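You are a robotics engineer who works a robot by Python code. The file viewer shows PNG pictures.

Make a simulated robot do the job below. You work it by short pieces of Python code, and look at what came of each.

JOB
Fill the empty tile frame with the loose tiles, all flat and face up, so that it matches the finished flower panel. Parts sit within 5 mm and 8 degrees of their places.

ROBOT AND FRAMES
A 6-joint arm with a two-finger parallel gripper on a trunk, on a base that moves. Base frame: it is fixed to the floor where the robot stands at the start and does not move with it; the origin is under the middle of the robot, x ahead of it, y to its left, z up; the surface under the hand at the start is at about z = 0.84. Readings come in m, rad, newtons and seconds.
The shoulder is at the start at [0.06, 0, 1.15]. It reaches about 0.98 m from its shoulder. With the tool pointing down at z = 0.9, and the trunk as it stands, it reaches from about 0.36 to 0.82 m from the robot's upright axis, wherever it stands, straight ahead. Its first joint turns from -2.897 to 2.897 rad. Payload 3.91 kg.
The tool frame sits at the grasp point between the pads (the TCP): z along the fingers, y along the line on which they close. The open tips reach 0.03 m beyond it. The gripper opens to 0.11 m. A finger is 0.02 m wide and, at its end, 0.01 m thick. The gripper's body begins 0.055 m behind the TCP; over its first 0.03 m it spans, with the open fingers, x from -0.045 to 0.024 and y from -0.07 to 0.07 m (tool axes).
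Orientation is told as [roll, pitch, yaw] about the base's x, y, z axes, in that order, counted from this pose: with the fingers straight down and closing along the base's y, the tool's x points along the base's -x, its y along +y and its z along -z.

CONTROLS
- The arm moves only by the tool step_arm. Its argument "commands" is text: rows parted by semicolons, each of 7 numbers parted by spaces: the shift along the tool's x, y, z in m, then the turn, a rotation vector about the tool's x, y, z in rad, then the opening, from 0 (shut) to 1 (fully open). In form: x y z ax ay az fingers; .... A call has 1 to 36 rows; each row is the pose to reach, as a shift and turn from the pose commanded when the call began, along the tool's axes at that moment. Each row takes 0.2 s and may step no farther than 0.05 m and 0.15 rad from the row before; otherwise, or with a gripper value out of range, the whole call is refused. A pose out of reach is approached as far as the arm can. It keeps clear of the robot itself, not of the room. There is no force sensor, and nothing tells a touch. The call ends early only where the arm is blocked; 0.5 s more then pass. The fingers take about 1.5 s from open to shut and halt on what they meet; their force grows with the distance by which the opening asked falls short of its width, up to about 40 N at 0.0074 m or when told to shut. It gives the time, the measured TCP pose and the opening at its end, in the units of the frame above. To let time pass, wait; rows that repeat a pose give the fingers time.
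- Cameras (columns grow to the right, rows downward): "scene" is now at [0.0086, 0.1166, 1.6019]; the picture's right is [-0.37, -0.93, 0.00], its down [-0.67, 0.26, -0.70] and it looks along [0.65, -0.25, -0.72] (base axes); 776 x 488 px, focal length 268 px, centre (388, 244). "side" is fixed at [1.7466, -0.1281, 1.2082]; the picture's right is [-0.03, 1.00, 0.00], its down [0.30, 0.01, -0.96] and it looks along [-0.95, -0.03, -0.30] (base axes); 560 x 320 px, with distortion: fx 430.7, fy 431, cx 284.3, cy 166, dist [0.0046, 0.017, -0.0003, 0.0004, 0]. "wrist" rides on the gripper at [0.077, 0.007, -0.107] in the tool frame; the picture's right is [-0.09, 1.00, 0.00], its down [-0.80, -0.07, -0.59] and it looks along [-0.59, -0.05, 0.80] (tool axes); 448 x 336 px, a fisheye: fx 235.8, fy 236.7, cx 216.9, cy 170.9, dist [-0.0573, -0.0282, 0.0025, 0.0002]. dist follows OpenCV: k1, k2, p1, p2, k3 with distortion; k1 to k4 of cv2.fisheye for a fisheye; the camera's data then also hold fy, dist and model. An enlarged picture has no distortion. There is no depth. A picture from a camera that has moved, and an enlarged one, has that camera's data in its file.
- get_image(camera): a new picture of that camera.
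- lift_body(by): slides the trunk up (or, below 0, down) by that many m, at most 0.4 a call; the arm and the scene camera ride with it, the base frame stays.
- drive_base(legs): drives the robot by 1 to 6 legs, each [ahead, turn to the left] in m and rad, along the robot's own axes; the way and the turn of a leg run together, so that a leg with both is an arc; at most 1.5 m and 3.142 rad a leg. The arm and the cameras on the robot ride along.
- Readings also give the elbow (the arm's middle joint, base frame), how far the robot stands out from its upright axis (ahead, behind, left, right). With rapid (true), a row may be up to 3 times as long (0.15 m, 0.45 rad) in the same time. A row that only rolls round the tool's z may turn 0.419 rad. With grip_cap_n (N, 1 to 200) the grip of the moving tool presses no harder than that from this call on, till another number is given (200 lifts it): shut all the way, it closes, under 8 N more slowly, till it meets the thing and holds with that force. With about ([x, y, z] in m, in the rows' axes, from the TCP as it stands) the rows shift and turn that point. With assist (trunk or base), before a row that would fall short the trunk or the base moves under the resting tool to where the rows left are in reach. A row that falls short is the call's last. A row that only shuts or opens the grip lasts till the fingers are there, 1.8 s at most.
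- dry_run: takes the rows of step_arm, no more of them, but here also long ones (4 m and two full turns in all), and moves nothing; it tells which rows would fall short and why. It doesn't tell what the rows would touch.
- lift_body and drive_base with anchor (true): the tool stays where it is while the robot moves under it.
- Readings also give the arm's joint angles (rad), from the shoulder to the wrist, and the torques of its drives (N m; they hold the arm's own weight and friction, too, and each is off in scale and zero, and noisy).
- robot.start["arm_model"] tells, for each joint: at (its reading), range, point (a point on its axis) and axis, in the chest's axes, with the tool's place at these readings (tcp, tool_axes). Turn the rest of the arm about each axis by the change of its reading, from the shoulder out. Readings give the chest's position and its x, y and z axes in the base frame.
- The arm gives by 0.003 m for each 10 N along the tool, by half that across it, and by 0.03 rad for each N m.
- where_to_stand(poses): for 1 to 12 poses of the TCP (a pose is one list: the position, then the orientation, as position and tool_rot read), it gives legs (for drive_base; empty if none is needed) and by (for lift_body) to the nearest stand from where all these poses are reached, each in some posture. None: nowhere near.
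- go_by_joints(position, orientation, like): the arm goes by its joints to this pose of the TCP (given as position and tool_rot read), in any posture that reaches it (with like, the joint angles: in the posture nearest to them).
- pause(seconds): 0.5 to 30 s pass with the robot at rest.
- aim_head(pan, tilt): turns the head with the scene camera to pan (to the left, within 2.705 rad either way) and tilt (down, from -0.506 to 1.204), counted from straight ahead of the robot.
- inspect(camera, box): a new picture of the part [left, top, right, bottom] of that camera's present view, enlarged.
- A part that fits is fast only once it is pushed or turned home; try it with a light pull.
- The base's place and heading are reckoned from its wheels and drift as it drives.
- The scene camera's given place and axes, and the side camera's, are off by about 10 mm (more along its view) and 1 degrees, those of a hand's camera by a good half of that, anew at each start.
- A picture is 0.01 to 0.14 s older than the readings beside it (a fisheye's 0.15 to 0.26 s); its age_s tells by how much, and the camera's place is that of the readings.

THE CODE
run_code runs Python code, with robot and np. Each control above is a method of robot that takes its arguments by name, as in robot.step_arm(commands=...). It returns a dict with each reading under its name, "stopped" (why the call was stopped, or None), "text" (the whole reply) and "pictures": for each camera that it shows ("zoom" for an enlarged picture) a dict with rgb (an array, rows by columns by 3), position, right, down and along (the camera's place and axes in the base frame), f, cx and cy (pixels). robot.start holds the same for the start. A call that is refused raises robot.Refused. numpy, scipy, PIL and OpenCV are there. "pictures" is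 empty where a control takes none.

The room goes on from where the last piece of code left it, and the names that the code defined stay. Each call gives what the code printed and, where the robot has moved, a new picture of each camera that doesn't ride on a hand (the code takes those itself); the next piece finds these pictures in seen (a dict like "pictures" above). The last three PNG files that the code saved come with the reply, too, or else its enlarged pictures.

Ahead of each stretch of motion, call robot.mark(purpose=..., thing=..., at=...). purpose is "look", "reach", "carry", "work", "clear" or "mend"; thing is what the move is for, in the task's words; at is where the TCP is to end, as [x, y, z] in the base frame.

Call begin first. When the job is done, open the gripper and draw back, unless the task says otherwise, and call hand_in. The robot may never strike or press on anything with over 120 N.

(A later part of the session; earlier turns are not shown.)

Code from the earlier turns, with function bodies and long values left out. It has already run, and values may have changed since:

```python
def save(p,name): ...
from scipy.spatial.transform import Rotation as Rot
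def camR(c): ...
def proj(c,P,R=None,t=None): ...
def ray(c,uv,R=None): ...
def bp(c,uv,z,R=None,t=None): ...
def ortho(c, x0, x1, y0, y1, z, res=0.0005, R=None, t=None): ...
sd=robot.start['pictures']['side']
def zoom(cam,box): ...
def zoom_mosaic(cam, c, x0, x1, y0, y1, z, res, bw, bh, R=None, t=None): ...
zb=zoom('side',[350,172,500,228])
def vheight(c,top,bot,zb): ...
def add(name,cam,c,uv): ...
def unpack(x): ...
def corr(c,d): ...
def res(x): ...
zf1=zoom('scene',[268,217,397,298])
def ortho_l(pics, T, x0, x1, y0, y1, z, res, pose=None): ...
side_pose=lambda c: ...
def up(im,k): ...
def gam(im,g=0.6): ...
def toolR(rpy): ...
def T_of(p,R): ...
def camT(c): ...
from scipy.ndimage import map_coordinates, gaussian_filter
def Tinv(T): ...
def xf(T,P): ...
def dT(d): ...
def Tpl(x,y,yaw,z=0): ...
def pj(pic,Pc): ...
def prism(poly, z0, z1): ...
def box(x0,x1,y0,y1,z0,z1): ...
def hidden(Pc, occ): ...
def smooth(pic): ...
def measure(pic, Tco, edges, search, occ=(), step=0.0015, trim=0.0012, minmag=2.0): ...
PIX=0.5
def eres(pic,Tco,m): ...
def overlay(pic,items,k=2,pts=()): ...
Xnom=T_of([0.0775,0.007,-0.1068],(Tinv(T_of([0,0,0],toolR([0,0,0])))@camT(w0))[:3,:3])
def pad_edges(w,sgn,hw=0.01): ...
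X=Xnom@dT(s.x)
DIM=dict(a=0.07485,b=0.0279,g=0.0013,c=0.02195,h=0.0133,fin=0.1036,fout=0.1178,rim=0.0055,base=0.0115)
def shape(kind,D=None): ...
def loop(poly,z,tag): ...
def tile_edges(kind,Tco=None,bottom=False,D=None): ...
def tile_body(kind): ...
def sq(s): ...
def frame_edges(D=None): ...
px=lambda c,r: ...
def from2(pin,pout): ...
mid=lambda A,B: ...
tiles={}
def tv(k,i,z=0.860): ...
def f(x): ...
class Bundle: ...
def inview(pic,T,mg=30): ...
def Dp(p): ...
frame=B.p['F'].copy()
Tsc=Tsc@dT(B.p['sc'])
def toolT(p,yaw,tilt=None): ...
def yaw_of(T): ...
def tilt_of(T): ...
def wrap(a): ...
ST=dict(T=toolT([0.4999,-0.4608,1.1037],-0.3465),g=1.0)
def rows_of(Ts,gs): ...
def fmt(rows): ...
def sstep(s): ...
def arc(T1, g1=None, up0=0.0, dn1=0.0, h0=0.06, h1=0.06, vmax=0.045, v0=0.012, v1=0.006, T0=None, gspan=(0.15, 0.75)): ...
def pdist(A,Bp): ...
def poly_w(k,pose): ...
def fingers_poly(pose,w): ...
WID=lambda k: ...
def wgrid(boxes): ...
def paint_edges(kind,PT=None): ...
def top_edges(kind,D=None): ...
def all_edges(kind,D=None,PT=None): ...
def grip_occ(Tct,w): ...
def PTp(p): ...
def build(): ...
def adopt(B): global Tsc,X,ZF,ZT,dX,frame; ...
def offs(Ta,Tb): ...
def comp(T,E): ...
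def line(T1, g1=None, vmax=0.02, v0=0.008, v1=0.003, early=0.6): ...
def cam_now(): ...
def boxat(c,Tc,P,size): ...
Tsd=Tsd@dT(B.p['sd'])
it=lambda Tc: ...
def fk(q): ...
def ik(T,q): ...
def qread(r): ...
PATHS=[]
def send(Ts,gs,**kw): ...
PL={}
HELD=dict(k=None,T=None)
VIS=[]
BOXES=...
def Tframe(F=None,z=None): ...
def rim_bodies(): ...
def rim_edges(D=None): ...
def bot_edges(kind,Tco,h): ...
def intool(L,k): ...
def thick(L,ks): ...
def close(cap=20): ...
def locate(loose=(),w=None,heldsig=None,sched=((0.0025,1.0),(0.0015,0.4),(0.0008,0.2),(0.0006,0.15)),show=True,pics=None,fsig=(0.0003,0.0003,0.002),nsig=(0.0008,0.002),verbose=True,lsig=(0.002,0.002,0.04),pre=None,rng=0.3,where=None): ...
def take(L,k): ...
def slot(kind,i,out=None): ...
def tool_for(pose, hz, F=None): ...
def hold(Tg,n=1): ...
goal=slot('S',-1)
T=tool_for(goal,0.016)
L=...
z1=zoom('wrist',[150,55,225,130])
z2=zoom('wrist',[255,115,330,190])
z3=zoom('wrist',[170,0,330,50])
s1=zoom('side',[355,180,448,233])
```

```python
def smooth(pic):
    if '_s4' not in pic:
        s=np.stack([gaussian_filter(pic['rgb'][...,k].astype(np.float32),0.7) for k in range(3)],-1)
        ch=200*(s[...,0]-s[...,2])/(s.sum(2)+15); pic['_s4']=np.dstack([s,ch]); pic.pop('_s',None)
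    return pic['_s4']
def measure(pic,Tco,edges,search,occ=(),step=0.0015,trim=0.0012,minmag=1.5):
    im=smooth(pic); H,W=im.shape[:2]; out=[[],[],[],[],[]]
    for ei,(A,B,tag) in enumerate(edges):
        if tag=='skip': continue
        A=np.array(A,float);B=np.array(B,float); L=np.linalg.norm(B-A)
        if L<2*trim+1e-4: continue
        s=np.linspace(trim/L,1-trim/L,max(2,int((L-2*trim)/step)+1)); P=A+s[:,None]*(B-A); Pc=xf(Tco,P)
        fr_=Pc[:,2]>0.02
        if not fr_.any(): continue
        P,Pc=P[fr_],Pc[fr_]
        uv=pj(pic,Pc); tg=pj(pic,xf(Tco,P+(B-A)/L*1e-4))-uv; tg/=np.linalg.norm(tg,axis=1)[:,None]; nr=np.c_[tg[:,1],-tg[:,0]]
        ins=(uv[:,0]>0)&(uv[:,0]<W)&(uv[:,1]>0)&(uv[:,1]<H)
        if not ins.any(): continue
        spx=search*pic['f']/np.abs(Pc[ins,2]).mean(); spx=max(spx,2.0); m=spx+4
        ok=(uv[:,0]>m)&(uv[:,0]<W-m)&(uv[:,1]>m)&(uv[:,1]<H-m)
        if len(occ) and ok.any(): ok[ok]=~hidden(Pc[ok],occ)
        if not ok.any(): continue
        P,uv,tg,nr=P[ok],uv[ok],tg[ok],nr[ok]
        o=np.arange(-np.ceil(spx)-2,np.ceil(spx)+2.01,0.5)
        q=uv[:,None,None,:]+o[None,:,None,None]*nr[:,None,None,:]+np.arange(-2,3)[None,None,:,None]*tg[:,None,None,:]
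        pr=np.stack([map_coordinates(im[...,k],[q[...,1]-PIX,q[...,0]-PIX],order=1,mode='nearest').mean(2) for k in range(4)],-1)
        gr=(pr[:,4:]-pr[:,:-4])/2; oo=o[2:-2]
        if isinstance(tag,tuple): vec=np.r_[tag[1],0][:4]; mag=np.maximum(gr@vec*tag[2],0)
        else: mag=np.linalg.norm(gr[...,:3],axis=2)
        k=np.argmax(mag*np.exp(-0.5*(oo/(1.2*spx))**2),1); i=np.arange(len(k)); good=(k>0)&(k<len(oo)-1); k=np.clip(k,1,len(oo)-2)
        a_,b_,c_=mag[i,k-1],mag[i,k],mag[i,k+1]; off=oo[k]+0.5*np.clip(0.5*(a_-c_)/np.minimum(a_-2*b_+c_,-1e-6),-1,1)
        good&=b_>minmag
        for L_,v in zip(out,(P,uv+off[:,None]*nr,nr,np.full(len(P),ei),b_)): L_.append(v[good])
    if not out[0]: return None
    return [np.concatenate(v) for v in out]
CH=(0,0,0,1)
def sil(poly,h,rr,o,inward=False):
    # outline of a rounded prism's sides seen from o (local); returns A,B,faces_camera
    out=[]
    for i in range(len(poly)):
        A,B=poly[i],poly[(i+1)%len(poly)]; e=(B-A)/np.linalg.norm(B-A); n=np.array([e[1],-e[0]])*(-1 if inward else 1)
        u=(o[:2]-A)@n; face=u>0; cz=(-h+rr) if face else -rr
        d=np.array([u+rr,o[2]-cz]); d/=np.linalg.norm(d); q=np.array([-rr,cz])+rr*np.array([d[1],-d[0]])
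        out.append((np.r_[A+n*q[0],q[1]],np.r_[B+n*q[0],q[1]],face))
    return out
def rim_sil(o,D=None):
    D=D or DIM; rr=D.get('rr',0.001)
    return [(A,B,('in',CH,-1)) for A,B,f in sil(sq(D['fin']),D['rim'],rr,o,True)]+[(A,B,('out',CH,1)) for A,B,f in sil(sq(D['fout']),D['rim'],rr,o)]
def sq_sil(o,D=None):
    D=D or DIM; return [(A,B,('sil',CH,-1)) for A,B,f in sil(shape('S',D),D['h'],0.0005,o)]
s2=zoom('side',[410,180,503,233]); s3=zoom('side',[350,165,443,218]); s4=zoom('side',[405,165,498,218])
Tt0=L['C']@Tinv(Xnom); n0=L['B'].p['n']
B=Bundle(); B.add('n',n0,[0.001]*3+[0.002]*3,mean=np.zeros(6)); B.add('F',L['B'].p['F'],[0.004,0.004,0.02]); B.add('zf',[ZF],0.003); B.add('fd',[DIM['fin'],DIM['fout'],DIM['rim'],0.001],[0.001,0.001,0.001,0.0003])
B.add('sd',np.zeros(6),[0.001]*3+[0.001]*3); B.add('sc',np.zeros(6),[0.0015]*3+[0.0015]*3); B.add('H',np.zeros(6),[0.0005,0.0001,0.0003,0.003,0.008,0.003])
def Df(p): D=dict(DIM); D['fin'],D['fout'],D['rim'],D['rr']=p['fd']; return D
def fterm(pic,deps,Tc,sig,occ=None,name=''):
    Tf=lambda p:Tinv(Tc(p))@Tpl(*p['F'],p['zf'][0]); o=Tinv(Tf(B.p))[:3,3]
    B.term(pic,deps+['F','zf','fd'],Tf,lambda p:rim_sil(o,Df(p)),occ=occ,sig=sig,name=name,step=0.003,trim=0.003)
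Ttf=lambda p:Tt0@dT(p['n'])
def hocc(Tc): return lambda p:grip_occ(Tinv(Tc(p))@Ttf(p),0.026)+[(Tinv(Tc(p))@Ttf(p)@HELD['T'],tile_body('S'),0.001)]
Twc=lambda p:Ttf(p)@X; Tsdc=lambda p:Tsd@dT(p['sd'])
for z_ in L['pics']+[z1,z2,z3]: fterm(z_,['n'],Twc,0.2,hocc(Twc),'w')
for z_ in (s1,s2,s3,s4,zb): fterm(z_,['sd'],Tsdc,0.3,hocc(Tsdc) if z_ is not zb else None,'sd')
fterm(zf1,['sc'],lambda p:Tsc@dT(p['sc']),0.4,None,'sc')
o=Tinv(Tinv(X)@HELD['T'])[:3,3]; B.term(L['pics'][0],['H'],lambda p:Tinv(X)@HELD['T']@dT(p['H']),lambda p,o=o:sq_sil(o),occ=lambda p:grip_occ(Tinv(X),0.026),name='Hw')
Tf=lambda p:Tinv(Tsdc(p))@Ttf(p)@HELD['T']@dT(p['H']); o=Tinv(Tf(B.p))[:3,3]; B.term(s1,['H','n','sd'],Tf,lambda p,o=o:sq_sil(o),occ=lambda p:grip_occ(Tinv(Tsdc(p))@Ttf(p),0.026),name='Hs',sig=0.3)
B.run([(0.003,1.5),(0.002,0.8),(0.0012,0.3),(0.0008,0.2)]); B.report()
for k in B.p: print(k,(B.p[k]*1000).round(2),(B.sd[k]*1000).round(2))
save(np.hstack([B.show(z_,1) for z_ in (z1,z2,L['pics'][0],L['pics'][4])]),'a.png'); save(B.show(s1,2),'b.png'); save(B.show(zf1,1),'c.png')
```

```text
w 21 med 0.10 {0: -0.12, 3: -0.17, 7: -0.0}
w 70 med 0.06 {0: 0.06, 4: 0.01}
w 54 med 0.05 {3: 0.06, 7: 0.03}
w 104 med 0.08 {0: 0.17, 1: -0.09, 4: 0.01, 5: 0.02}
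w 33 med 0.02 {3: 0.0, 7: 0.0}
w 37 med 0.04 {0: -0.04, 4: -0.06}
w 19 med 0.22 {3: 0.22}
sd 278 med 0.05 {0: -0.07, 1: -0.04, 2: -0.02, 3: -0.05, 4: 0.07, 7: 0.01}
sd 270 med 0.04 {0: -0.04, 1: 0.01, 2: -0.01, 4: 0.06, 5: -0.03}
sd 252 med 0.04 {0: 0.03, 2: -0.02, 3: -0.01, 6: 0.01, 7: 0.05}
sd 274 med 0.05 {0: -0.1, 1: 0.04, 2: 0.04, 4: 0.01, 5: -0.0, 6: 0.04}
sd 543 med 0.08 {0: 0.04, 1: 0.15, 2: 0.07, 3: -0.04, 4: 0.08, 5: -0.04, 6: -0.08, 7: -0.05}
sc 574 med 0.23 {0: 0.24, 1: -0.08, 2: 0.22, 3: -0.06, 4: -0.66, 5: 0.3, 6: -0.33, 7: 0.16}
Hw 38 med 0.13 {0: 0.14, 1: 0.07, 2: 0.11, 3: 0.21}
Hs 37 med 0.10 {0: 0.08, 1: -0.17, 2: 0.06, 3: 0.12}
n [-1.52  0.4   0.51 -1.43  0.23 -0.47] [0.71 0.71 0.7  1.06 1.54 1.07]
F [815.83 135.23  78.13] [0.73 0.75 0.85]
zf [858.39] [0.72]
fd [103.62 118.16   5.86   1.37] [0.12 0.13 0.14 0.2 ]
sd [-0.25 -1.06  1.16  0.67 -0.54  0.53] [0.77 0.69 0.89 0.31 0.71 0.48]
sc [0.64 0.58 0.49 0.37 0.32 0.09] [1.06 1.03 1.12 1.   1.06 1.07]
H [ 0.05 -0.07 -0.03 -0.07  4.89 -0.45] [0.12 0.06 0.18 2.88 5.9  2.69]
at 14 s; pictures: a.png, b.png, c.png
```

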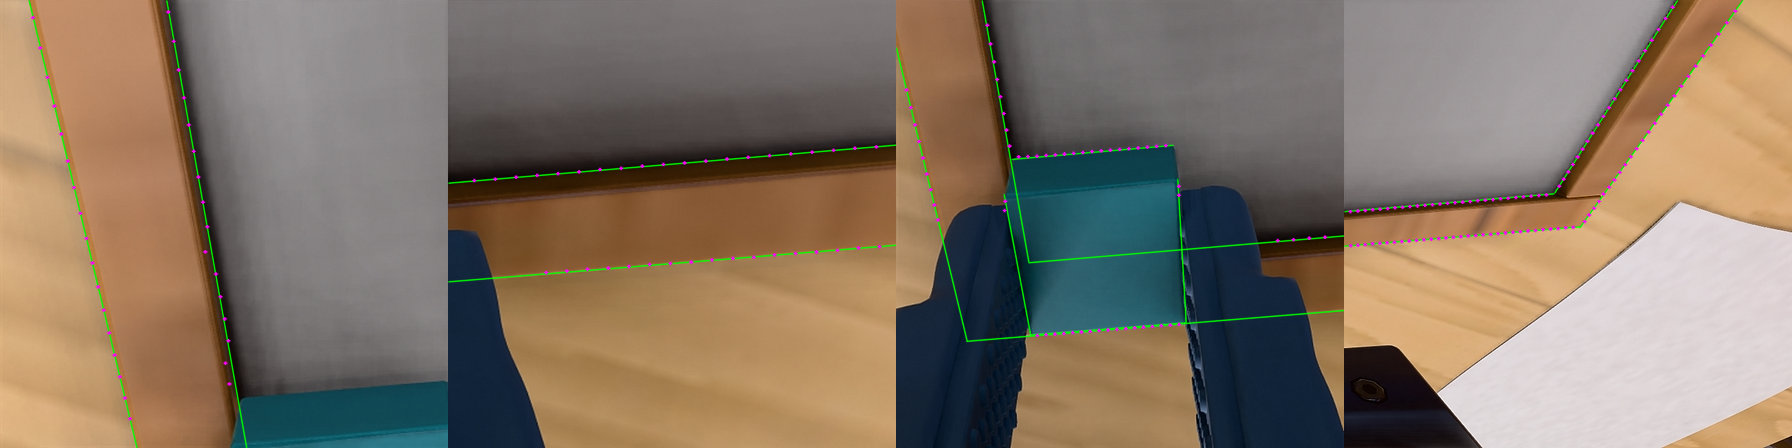

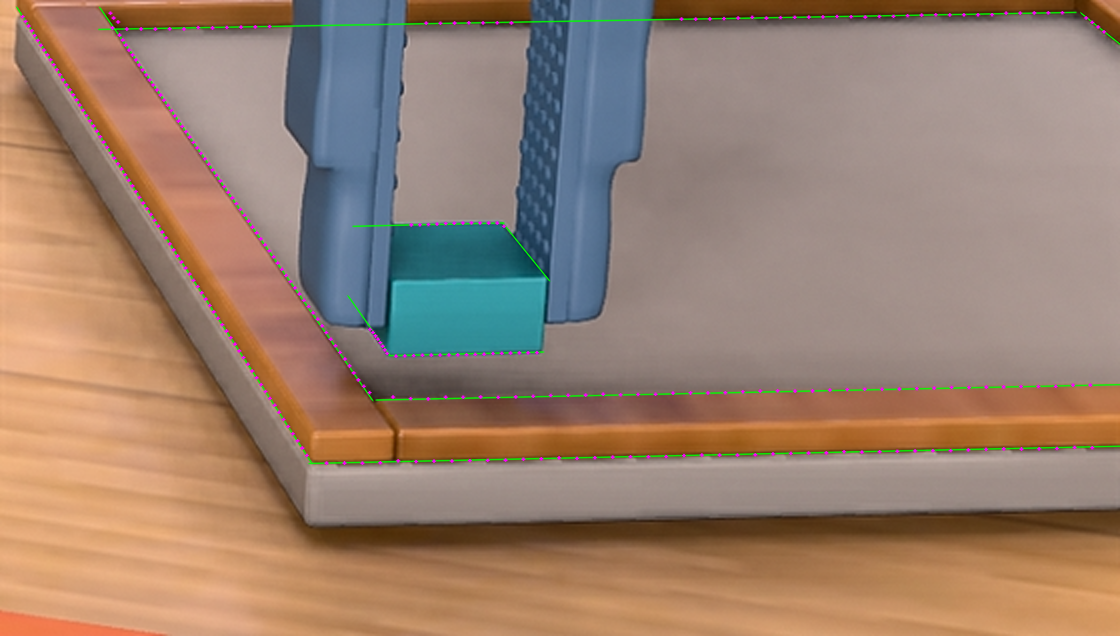

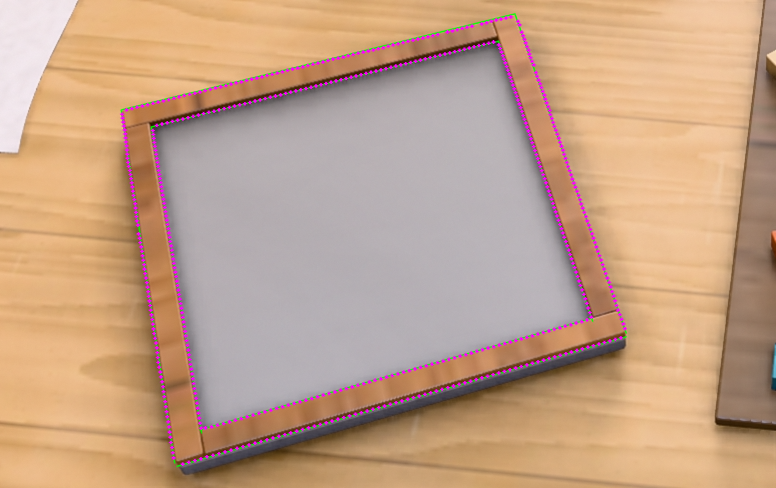

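```python
DIM.update(fin=B.p['fd'][0],fout=B.p['fd'][1],rim=B.p['fd'][2],rr=B.p['fd'][3]); frame=B.p['F'].copy(); ZF=float(B.p['zf'][0]); TsdF=Tsd@dT(B.p['sd']); TscF=Tsc@dT(B.p['sc'])
HELD['T']=HELD['T']@dT(B.p['H']); Ttrue=Ttf(B.p); L['T']=Ttrue
def inframe(Tt,HT=None,F=None):
    M=Tinv(Tframe(F))@Tt@(HELD['T'] if HT is None else HT); return np.array([M[0,3],M[1,3],np.arctan2(M[1,0],M[0,0])]),M[2,3]-DIM['h']+DIM['rim'],np.array([M[2,0],M[2,1]])
print(inframe(Ttrue)); 
def Ef_for(k,Tco):
    o=Tinv(Tco)[:3,3]
    if k=='F': return rim_sil(o)
    if k[0]=='S': return sq_sil(o)
    return all_edges(k[0])
def locateF(loose=(),heldsig=None,sched=((0.002,1.0),(0.0012,0.4),(0.0007,0.2),(0.0005,0.15)),show=True,fsig=(0.0002,0.0002,0.001),nsig=(0.001,0.002),lsig=(0.001,0.001,0.02),side=True,verbose=True,rng=0.33,reuse=None,w=None):
    c=cam_now() if reuse is None else reuse['c']; C=camT(c); w=ST['r']['width'] if w is None else w; Tt0=C@Tinv(Xnom)
    Tm=T_of(ST['r']['position'],toolR(ST['r']['tool_rot']))
    B=Bundle(); B.add('n',NOFF,[nsig[0]]*3+[nsig[1]]*3); B.add('F',frame,fsig); B.add('up',[DIM.get('up',DIM['h']-DIM['rim'])],DIM.get('upsig',0.0003)); B.add('sd',np.zeros(6),[0.0001]*3+[0.0001]*3)
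    Tt=lambda p:Tt0@dT(p['n']); W_={}
    for k,v in PL.items():
        B.add(k,v,lsig if k in loose else [0.00015,0.00015,0.003 if k[0]!='B' else 0.0015]); W_[k]=(['F','up',k],lambda p,k=k:Tframe(p['F'])@Tpl(*p[k],p['up'][0]))
    W_['F']=(['F'],lambda p:Tframe(p['F']))
    hk=HELD['k']; HT=HELD['T']
    if hk:
        if heldsig is None:
            cl=abs(HT[1,0])>0.7   # closing along the tile's x
            heldsig=[0.00012,0.0004,0.0002,0.006,0.003,0.004] if cl else [0.0004,0.00012,0.0002,0.003,0.006,0.004]
        B.add('H',np.zeros(6),heldsig); W_[hk]=(['n','H'],lambda p:Tt(p)@HT@dT(p['H']))
    cams={'w':(['n'],lambda p:Tt(p)@X),'s':(['sd'],lambda p:TsdF@dT(p['sd']))}; pics={'w':[],'s':[]}; objs={}
    for cn in (['w','s'] if side else ['w']):
        cd,Tc=cams[cn]; Tco={k:(lambda p,k=k,Tc=Tc:Tinv(Tc(p))@W_[k][1](p)) for k in W_}
        if cn=='w': objs={k:(None,Tco[k]) for k in W_}
        Ef={k:Ef_for(k,Tco[k](B.p)) for k in W_}
        def occ_for(me,Tc=Tc,Tco=Tco):
            def f(p):
                o=grip_occ(Tinv(Tc(p))@Tt(p),w)
                for k in W_:
                    if k==me: continue
                    if k=='F':
                        if me[0]=='S' and me!=hk or me==hk and me[0]=='S': o+=[(Tco[k](p),b_,0.0002) for b_ in rim_bodies()]
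                    else: o.append((Tco[k](p),tile_body(k[0]),0.0007 if k==hk else 0.0006 if me=='F' or me[0]=='S' else -0.0003))
                return o
            return f
        pts={k:xf(Tco[k](B.p),np.concatenate([np.linspace(e[0],e[1],int(np.linalg.norm(e[1]-e[0])/0.008)+2) for e in Ef[k]])) for k in W_}
        vis={k:pts[k][(pts[k][:,2]>0.03)&~hidden(pts[k],occ_for(k)(B.p))] for k in W_}
        near=[k for k in W_ if len(vis[k]) and (cn=='s' or np.linalg.norm(vis[k],axis=1).min()<rng)]
        if reuse is not None: pics[cn]=reuse['allpics'][cn]
        elif cn=='w':
            uv=pj(c,np.concatenate([vis[k] for k in near]))
            for i,b in enumerate(BOXES):
                if i==0 or ((uv[:,0]>b[0]+8)&(uv[:,0]<b[2]-8)&(uv[:,1]>b[1]+8)&(uv[:,1]<b[3]-8)).sum()>=6: pics[cn].append(zoom('wrist',b))
        else:
            u=pj(sd,xf(Tinv(TsdF),Tt0[:3,3]-[0,0,0.035])); x_=int(np.clip(u[0]-46,345,410)); pics[cn]=[zoom('side',[x_,168,x_+93,221])]
        for z_ in pics[cn]:
            for k in near:
                u=pj(z_,vis[k]); Hh,Ww=z_['rgb'].shape[:2]
                if ((u[:,0]>0)&(u[:,0]<Ww)&(u[:,1]>0)&(u[:,1]<Hh)).sum()>=2:
                    dist=np.linalg.norm(vis[k],axis=1).min()
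                    deps=['H'] if (k==hk and cn=='w') else list(dict.fromkeys(cd+W_[k][0]))
                    sg=0.2*max(1,dist/0.18)*(1.4 if k[0] in 'SF' else 1) if cn=='w' else 0.35
                    B.term(z_,deps,Tco[k],lambda p,E=Ef[k]:E,occ=occ_for(k),sig=sg,name=k if cn=='w' else 's:'+k,trim=0.001 if k!='F' else 0.003,step=0.002 if cn=='w' else 0.003)
    B.run(sched); T=Tt(B.p)
    L=dict(B=B,T=T,pics=pics['w'],allpics=pics,c=c,C=C,w=w,objs=objs,cmd=ST['T'].copy(),r=ST['r'],path=len(PATHS)-1,PL=dict(PL),held=dict(HELD),frame=frame.copy(),where='F',hk=hk)
    if hk: L['HT']=HT@dT(B.p['H']); L['pose'],L['hz'],L['tilt']=inframe(T,L['HT'],B.p['F']); L['hz']+=DIM['h']-DIM['rim']-B.p['up'][0] if len(PL)>5 else 0
    if reuse is None: VIS.append(L)
    if verbose:
        print('true-cmd',(offs(T,ST['T'])*1000).round(2),'| true-cam',(offs(T,Tt0)*1000).round(1),'| true-read',(offs(T,Tm)*1000).round(1),'sd',(B.sd['n']*1000).round(2))
        q={}
        for t in B.terms:
            if t['m'] is not None: q.setdefault(t['name'],[]).append(np.abs(B.tres(t,B.p)))
        print('fit',' '.join('%s:%d/%.2f'%(k,sum(map(len,v)),np.median(np.concatenate(v))) for k,v in q.items()))
        mv={k:((B.p[k]-B.mean[k])*1000).round(2).tolist() for k in list(PL)+['F','up'] if k in loose or k in ('F','up') or np.abs((B.p[k]-B.mean[k])[:2]).max()>0.0002}; print('moved',mv)
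        if hk: print('held change',(B.p['H']*1000).round(2),'pose',(L['pose']*1000).round(2),'hz %.2f'%(L['hz']*1000),'tilt',(L['tilt']*1000).round(1),'off goal',((L['pose']-goal)*1000).round(2))
    if show:
        ims=[B.show(z_,1,pts=False) for z_ in pics['w'][:5]]
        if side: im=np.zeros_like(ims[0]); im[:318]=B.show(pics['s'][0],1,pts=False)[:318,56:504]; ims.insert(1,im)
        while len(ims)%3: ims.append(np.zeros_like(ims[0]))
        save(np.vstack([np.hstack(ims[i:i+3]) for i in range(0,len(ims),3)]),'a.png')
    return L
NOFF=np.zeros(6)
goal=slot('S',-1,0.0007)
E=offs(Ttrue,ST['T']); print('E',E*1000)
T=tool_for(goal,0.008); print('move',offs(comp(T,E),ST['T'])*1000)
r=send(*hold(line(comp(T,E))))
L=locateF()
```

```text
(array([ 0.09  , -0.0882, -0.0006]), np.float64(0.013230778354681637), array([-0.0061,  0.0037]))
E [ 0.0544  0.7706 -1.6682  3.6425  1.4794 -1.6055]
move [-0.5041 -1.2857 -5.2218 -3.1799 -6.3457  0.6568]
rows 2 stopped None t 14.9 pos [0.913, 0.0521, 0.8977] meas-cmd mm [-0.4 -0.3 -0.7] mrad [5.5 0.9 0.1] w 0.0258 chest z 1.1494
true-cmd [ 0.04  0.59 -1.14  6.44  1.11  0.79] | true-cam [ 1.6 -0.9 -1.3  3.1  1.2  1.3] | true-read [ 0.5  0.8 -0.4  1.   0.2  0.7] sd [0.23 0.17 0.16 0.97 1.74 1.07]
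fit F:397/0.10 S2:54/0.24 s:F:263/0.06 s:S2:22/0.31
moved {'F': [0.0, -0.02, -0.46], 'up': [0.0]}
held change [ 0.13 -0.06 -0.18  0.04  1.97 -0.74] pose [ 89.68 -89.66   2.12] hz 8.35 tilt [-1.4  2.8] off goal [ 0.15 -0.12  2.12]
at 15 s; pictures: scene, side, a.png
```

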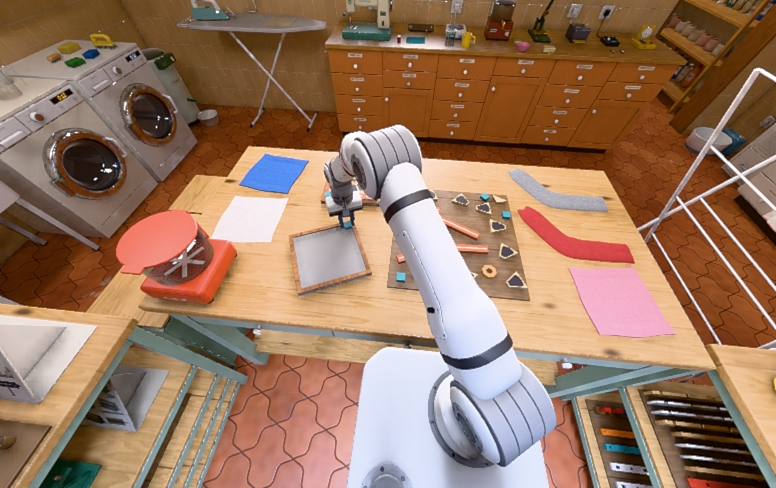

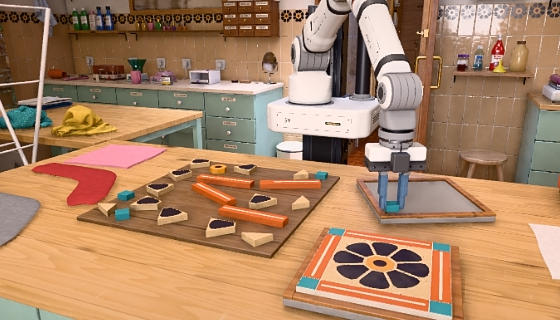

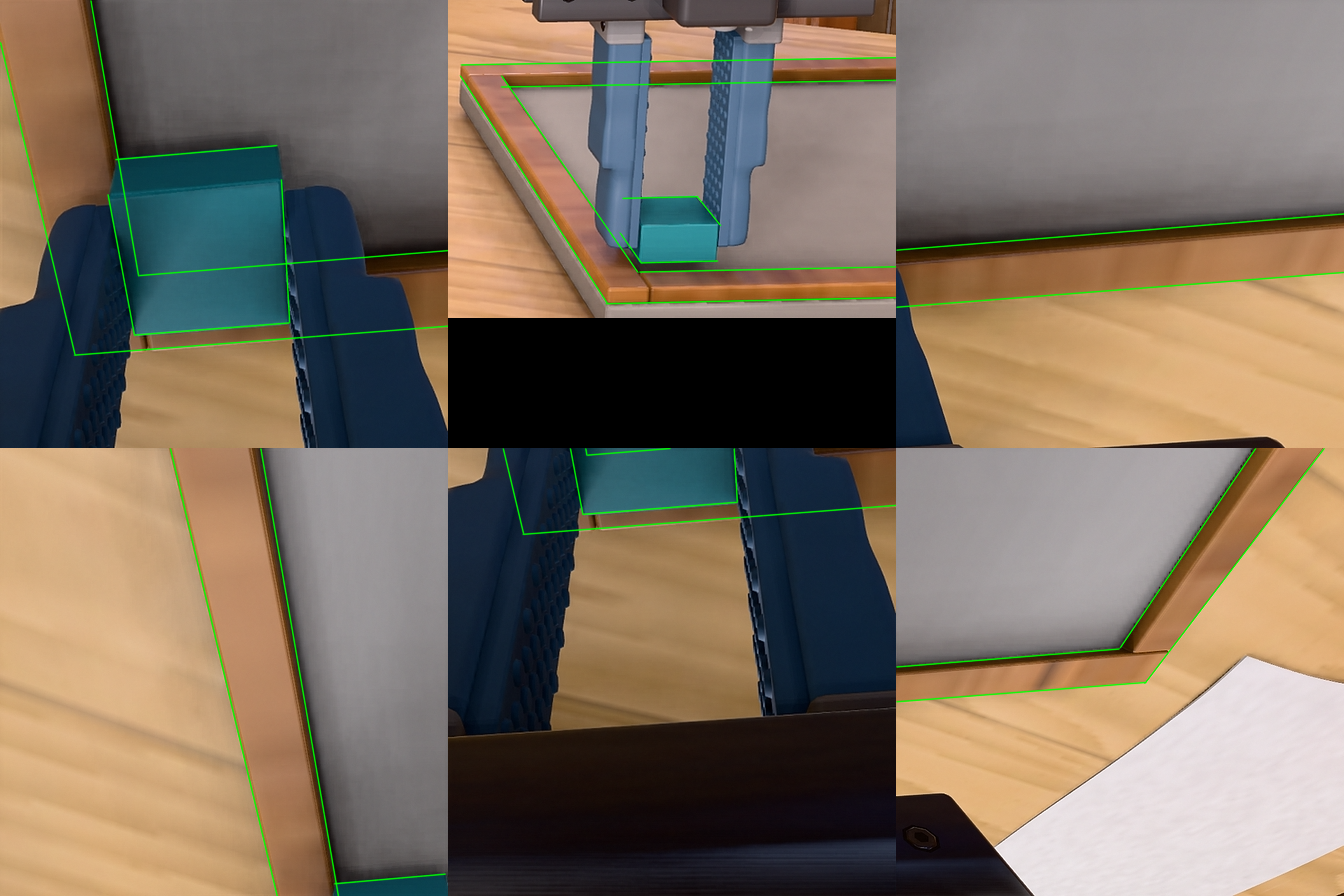

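```python
def aim(L,goal,hz,rotgain=(0,0,1)):
    # commanded pose that shifts the held tile from its measured pose to the goal
    Tf=Tframe(L['B'].p['F']); d=Tf[:3,:3]@np.r_[goal[:2]-L['pose'][:2],hz-L['hz']]
    Tnow=L['T']@L['HT']; cen=Tnow[:3,3]-L['T'][:3,3]
    tz=np.cross(Tnow[:3,2],[0,0,1.]); rv=np.array([tz[0],tz[1],wrap(goal[2]-L['pose'][2])])*rotgain; R=Rot.from_rotvec(rv).as_matrix()
    return T_of(ST['T'][:3,3]+d+cen-R@cen,R@ST['T'][:3,:3])
def release(wopen):
    return send([ST['T'].copy()],[wopen/0.11])
r=send(*line(aim(L,goal,0.0006,(0,0,0)),vmax=0.005,v0=0.004,v1=0.002))
robot.mark(purpose='clear',thing='teal corner tile',at=r['position'])
def letgo(w,pose):
    r=release(w); PL[HELD['k']]=pose.copy(); k=HELD['k']; HELD['k']=None; HELD['T']=None; return k
k=letgo(0.038,goal)
L=locateF(loose=[k]); print(L['B'].p[k]*1000)
```

```text
rows 2 stopped None t 15.5 pos [0.9117, 0.053, 0.8909] meas-cmd mm [-1.6  0.5  0.3] mrad [ 4.6 -1.2 -0.9] w 0.0258 chest z 1.1494
rows 1 stopped None t 16.3 pos [0.9121, 0.0532, 0.8904] meas-cmd mm [-1.2  0.7 -0.2] mrad [-2.5  0.3 -2.9] w 0.038 chest z 1.1493
true-cmd [ 0.5  -0.26 -0.5  -0.88  0.92  0.53] | true-cam [ 0.7 -0.9  0.3  1.   0.3  1.6] | true-read [ 1.7 -1.  -0.3  1.6  0.7  3.4] sd [0.26 0.17 0.22 1.21 1.74 1.16]
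fit S2:86/0.17 F:390/0.10 s:S2:17/0.05 s:F:224/0.04
moved {'S2': [-0.15, -0.69, 1.65], 'F': [0.01, -0.0, -0.51], 'up': [0.45]}
[ 89.3808 -90.2275   1.6486]
at 16 s; pictures: scene, side, a.png
```

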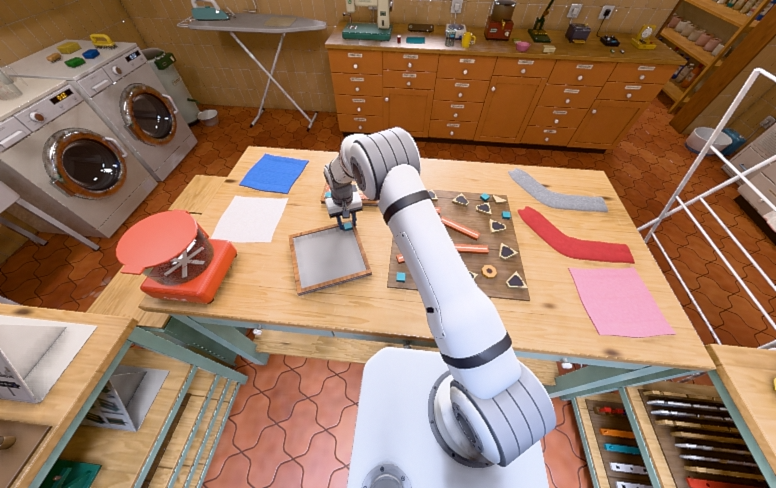

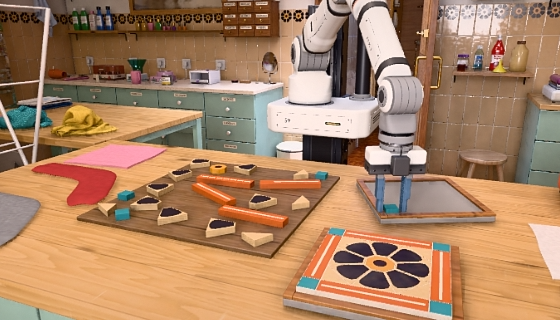

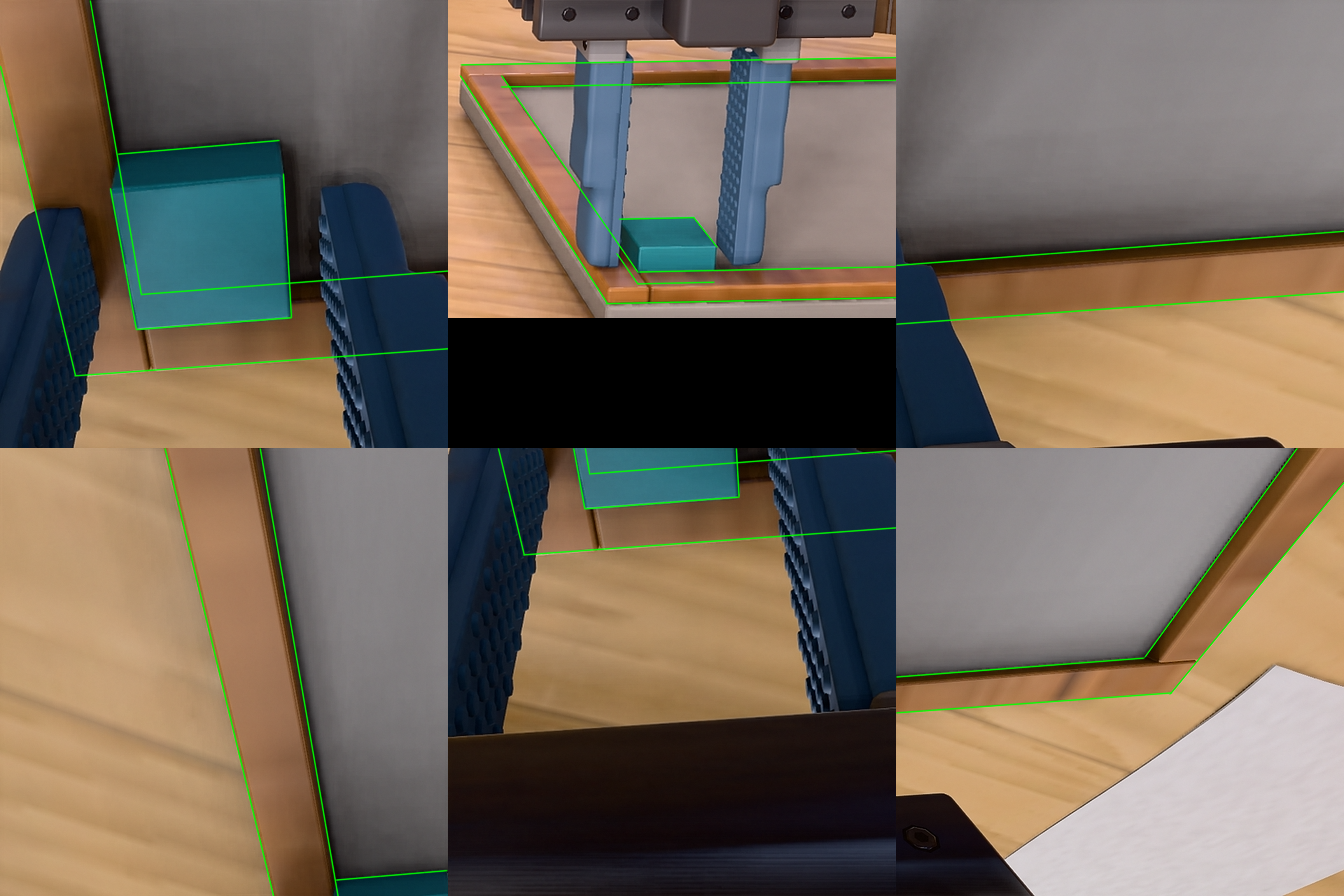

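```python
PL[k]=L['B'].p[k].copy()
NAME=dict(S='teal corner tile',B='orange border tile',T='cream triangle tile',P='petal tile',C='centre tile')
EPICK=np.array([0.001,0,-0.0005,0,0,0])
def reach(k,psi,depth=0.0063,margin=0.011,tilt=None,up0=0.012,off=(0,0)):
    v=tiles[k]; T=toolT([0,0,0],psi,tilt); T[:3,3]=np.array([v[0]+off[0],v[1]+off[1],ZT-depth])-T[:3,2]*0.03
    Ts,gs=arc(comp(T,EPICK),g1=(WID(k[0])+margin)/0.11,up0=up0,dn1=0.016,h0=0.045,h1=0.045,v0=0.008,v1=0.002)
    d=robot.dry_run(commands=fmt(rows_of(Ts,gs)))['text']
    assert 'every row is in reach' in d, d
    robot.mark(purpose='reach',thing=NAME[k[0]],at=T[:3,3].round(3).tolist())
    return send(Ts,gs)
def check_pick(k):
    c=zoom('wrist',BOXES[0]); L=locate(loose=[k],pics=[c]+[zoom('wrist',b) for b in BOXES[1:3]],nsig=(0.002,0.003),verbose=False,sched=((0.004,2.0),(0.0025,1.0),(0.0012,0.3),(0.0007,0.2)))
    M=intool(L,k); B=L['B']; res=np.concatenate([np.abs(B.tres(t,B.p)) for t in B.terms if t['name']==k and t['m'] is not None] or [np.array([9.])])
    print('before closing: tile in tool',(M[:3,3]*1000).round(1),'n',len(res),'med %.2f'%np.median(res),'moved',((B.p[k]-tiles[k])*1000).round(1))
    return abs(M[0,3])<0.0045 and abs(M[1,3])<0.004 and np.median(res)<0.25 and len(res)>25
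def grab(k,cap=20):
    r=close(cap); L=locate(loose=[k],lsig=(0.003,0.003,0.05),sched=((0.0035,1.5),(0.002,0.6),(0.001,0.2),(0.0006,0.15))); take(L,k); print('in tool',(HELD['T'][:3,3]*1000).round(2),'yaw in tool %.4f'%np.arctan2(HELD['T'][1,0],HELD['T'][0,0])); return L
reach('S1',tiles['S1'][2])
if check_pick('S1'): L=grab('S1')
```

```text
rows 11 stopped None t 18.9 pos [0.6697, -0.0752, 0.8842] meas-cmd mm [0.2 0.8 1.1] mrad [ 2.6  1.2 -1.9] w 0.038 chest z 1.1494
before closing: tile in tool [-0.4 -1.2 26.3] n 52 med 0.09 moved [-1.2  0.4  4. ]
rows 1 stopped None t 20.1 pos [0.6701, -0.0752, 0.8843] meas-cmd mm [0.6 0.8 1.2] mrad [ 2.6  1.2 -1.9] w 0.026 chest z 1.1493
true-cmd [ 0.46  1.26 -2.09  4.69  0.63  0.82] | true-cam [ 1.5  1.9 -1.3 -0.2 -1.6  2.2] | true-read [-0.1  0.5 -3.3  2.1 -0.6  2.7] sd [0.29 0.25 0.36 1.25 1.49 1.39]
fit {'S1': (39, 0.05), 'T4': (40, 0.02), 'P6': (157, 0.06)}
moved {'S1': [-0.68, 1.42, 7.05]}
in tool [ 0.14  0.01 22.11] yaw in tool 3.1354
at 20 s; pictures: scene, side, a.png
```

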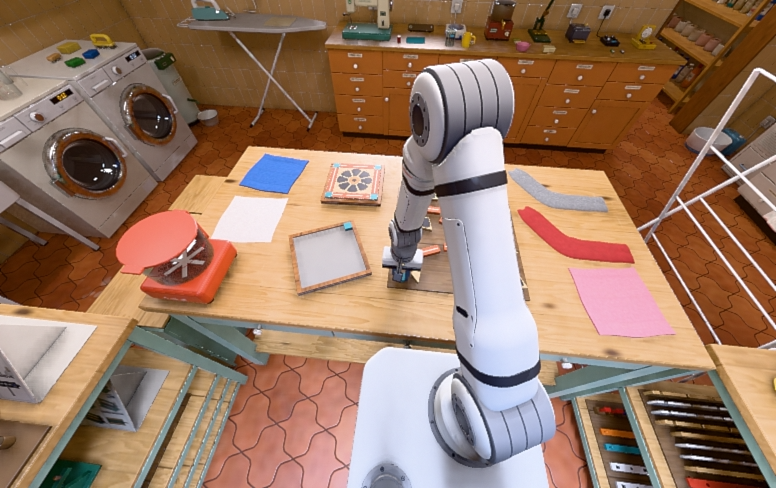

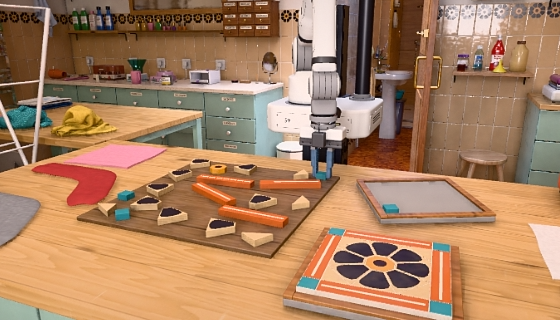

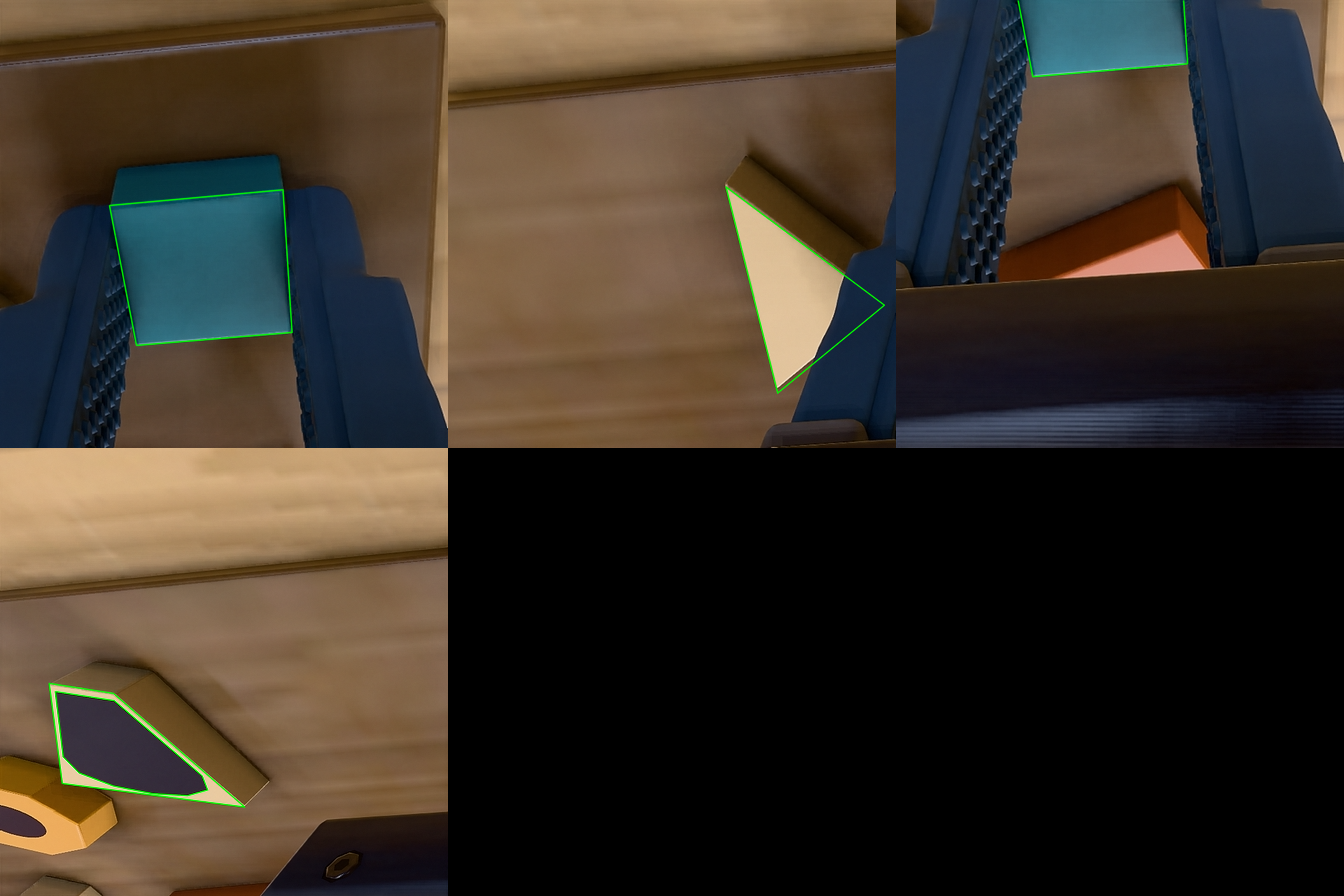

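```python
EPLACE=np.array([0.0002,0.0004,-0.0012,0.002,0.001,0])
def carry(goal_,hz,up0=0.016,h=0.04,E=None):
    global goal; goal=goal_; k=HELD['k']
    T=tool_for(goal,hz)
    Ts,gs=hold(arc(comp(T,EPLACE if E is None else E),up0=up0,dn1=0.012,h0=h,h1=h,v0=0.008,v1=0.002))
    d=robot.dry_run(commands=fmt(rows_of(Ts,gs)))['text']; assert 'every row is in reach' in d, d
    print('yaw %.2f -> %.2f'%(yaw_of(ST['T']),yaw_of(T)))
    robot.mark(purpose='carry',thing=NAME[k[0]],at=tool_for(goal,0)[:3,3].round(3).tolist())
    return send(Ts,gs)
carry(slot('S',-3,0.0007),0.0115)
L=locateF(heldsig=[0.0008,0.00012,0.001,0.003,0.006,0.004],sched=((0.003,1.5),(0.002,0.8),(0.0012,0.4),(0.0007,0.2),(0.0005,0.15)))
```

```text
yaw -0.35 -> 0.07
rows 9 stopped None t 22.2 pos [0.7333, 0.0379, 0.8991] meas-cmd mm [-0.2 -0.6 -1.5] mrad [ 1.9 -0.2 -1.9] w 0.026 chest z 1.1493
true-cmd [-0.41  0.24 -1.18  6.01  1.01 -1.96] | true-cam [ 0.7 -0.2 -0.3  2.7  0.5  0.9] | true-read [-0.2  0.8  0.4  4.1  1.2 -0.1] sd [0.21 0.19 0.24 1.35 1.42 0.93]
fit F:709/0.09 S1:61/0.14 s:S2:18/0.05 s:F:320/0.05 s:S1:22/0.19
moved {'F': [0.0, -0.04, 0.05], 'up': [0.42]}
held change [ 0.03 -0.06 -0.09  0.08  3.67 -0.52] pose [-90.12 -89.58  -2.51] hz 11.43 tilt [-3.4  4.1] off goal [-0.59 -0.05 -2.51]
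at 22 s; pictures: scene, side, a.png
```

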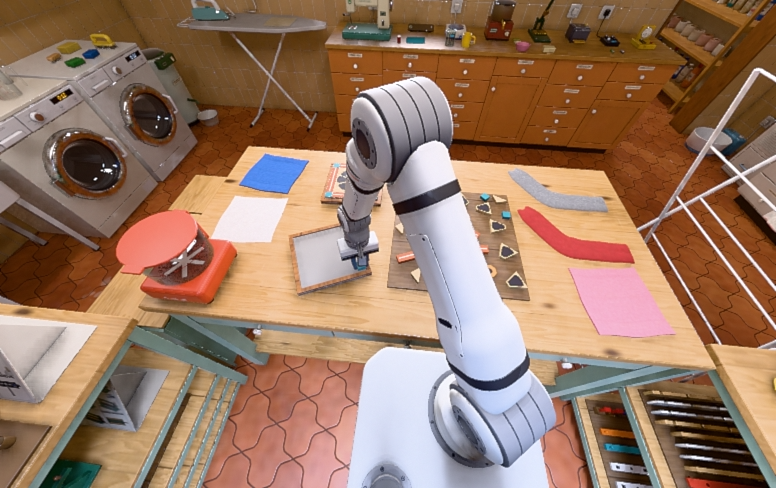

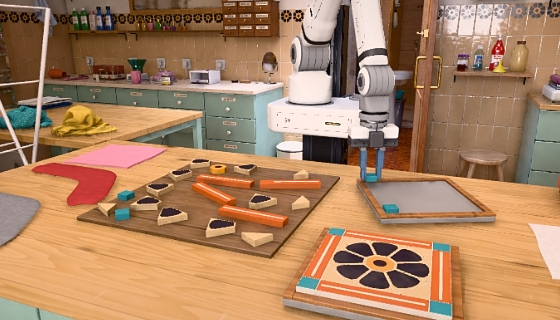

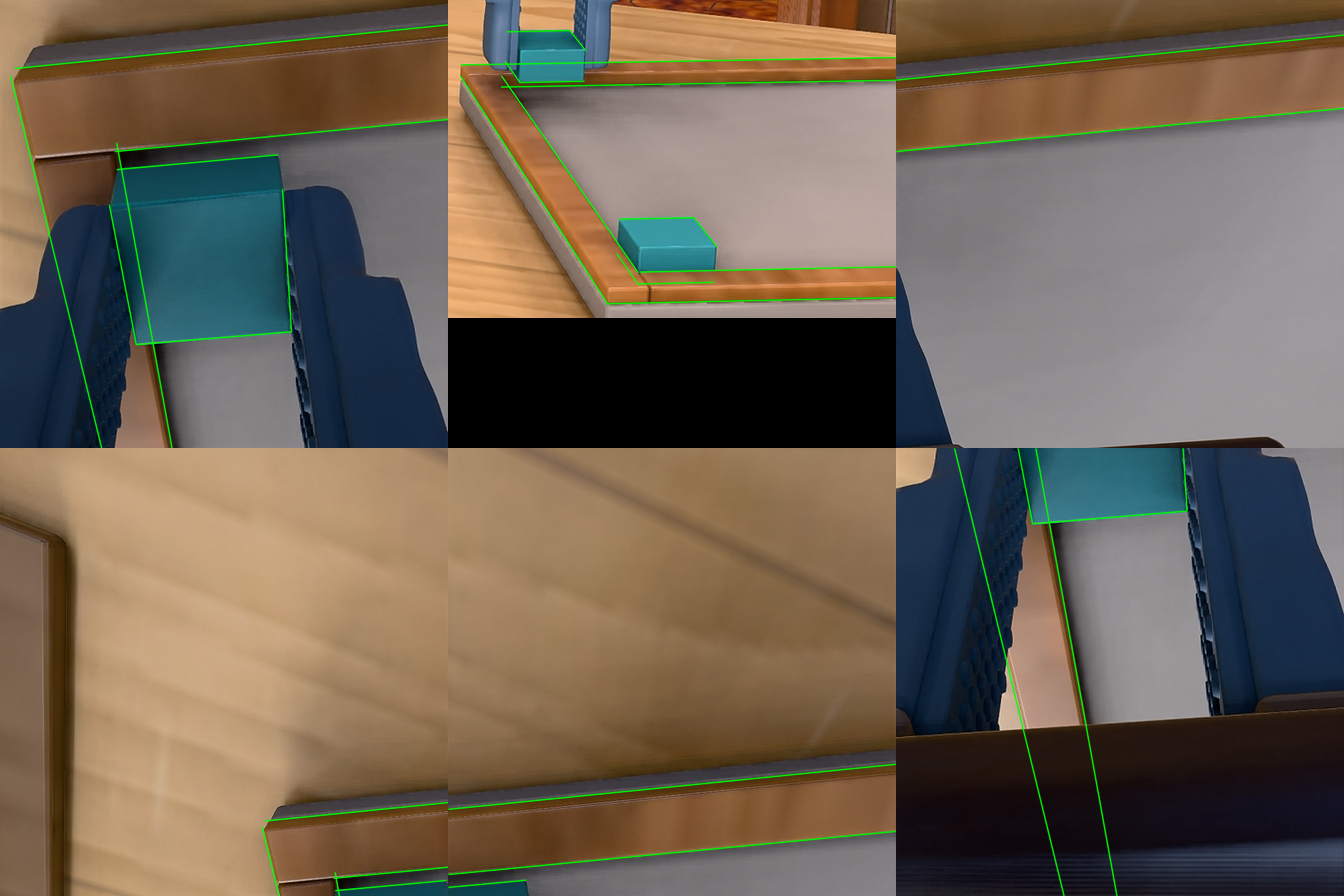

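```python
DIM['up']=0.0078
def inframe(Tt,HT=None,F=None):
    M=Tinv(Tframe(F))@Tt@(HELD['T'] if HT is None else HT); return np.array([M[0,3],M[1,3],np.arctan2(M[1,0],M[0,0])]),M[2,3]-DIM['up'],np.array([M[2,0],M[2,1]])
def tool_for(pose,hz,F=None): return Tframe(F)@Tpl(*pose,hz+DIM['up'])@Tinv(HELD['T'])
_locateF=locateF
def locateF(**kw):
    v=kw.pop('verbose',True); L=_locateF(verbose=False,**kw); B=L['B']; loose=kw.get('loose',())
    if L['hk']: L['hz']=inframe(L['T'],L['HT'],B.p['F'])[1]-(B.p['up'][0]-DIM['up'])
    if v:
        print('true-cmd',(offs(L['T'],ST['T'])*1000).round(2),'sd',(B.sd['n']*1000).round(2)); q={}
        for t in B.terms:
            if t['m'] is not None: q.setdefault(t['name'],[]).append(np.abs(B.tres(t,B.p)))
        print('fit',' '.join('%s:%d/%.2f'%(k,sum(map(len,v)),np.median(np.concatenate(v))) for k,v in q.items()))
        print('moved',{k:((B.p[k]-B.mean[k])*1000).round(2).tolist() for k in list(PL)+['F','up'] if k in loose or k in ('F','up') or np.abs((B.p[k]-B.mean[k])[:2]).max()>0.0002})
        if L['hk']: print('held change',(B.p['H']*1000).round(2),'hz %.2f'%(L['hz']*1000),'tilt',(L['tilt']*1000).round(1),'OFF GOAL',(np.r_[(L['pose']-goal)[:2],wrap(L['pose'][2]-goal[2])]*1000).round(2))
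    return L
L['hz']=inframe(L['T'],L['HT'],L['B'].p['F'])[1]; HELD['T']=L['HT']
def down(L,hz,rotgain=(0,0,1),holdrow=True):
    T=aim(L,goal,hz,rotgain); T0=ST['T']; dz=T0[2,3]-T[2,3]
    n=max(2,int(np.ceil(dz/0.005))+1); u=np.r_[0.0012/max(dz,0.0024),np.linspace(0,1,n)[1:]]; u[1:]=u[0]+(1-u[0])*np.sin(u[1:]*np.pi/2)
    Ts=[T_of(np.r_[T[:2,3],T0[2,3]-dz*uu],T[:3,:3]) for uu in u]
    Tg=(Ts,[ST['g']]*len(Ts)); return send(*(hold(Tg) if holdrow else Tg))
down(L,0.0014,(0,0,0))
L=locateF()
def finish(L,w):
    assert abs(L['hz'])<0.0095
    robot.mark(purpose='clear',thing=NAME[HELD['k'][0]],at=ST['r']['position'])
    k=letgo(w,L['pose']); L2=locateF(loose=[k]); PL[k]=L2['B'].p[k].copy(); print(k,'lies at',(PL[k]*1000).round(2),'off goal',(np.r_[(PL[k]-goal)[:2],wrap(PL[k][2]-goal[2])]*1000).round(2)); return L2
if L['hz']<0.003: L=finish(L,0.036)
```

```text
rows 4 stopped None t 23.1 pos [0.7327, 0.039, 0.8915] meas-cmd mm [-1.4  0.4  0.5] mrad [ 1.9 -0.2 -1.9] w 0.026 chest z 1.1494
true-cmd [-0.25 -0.21  0.5  10.63  0.28 -1.5 ] sd [0.2  0.19 0.19 1.1  1.42 0.93]
fit F:688/0.08 S1:41/0.08 s:S2:18/0.04 s:F:297/0.04 s:S1:16/0.28
moved {'F': [0.01, 0.01, -0.22], 'up': [0.17]}
held change [ 0.41 -0.01 -0.34 -0.52  0.64  0.47] hz 2.57 tilt [-2.9  8.1] OFF GOAL [ 0.58 -0.43 -1.31]
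rows 1 stopped None t 23.7 pos [0.7328, 0.0392, 0.8915] meas-cmd mm [-1.3  0.6  0.5] mrad [ 2.  -1.2 -1.9] w 0.0356 chest z 1.1493
true-cmd [-0.68 -0.05 -0.71  4.39 -1.21 -3.23] sd [0.21 0.18 0.23 1.35 1.38 0.91]
fit S1:63/0.06 F:683/0.06 s:S2:18/0.05 s:S1:25/0.12 s:F:294/0.04
moved {'S1': [-0.75, -0.18, 0.91], 'F': [0.01, 0.0, 0.07], 'up': [0.05]}
S1 lies at [-89.71 -90.15  -0.4 ] off goal [-0.17 -0.61 -0.4 ]
at 24 s; pictures: scene, side, a.png
```

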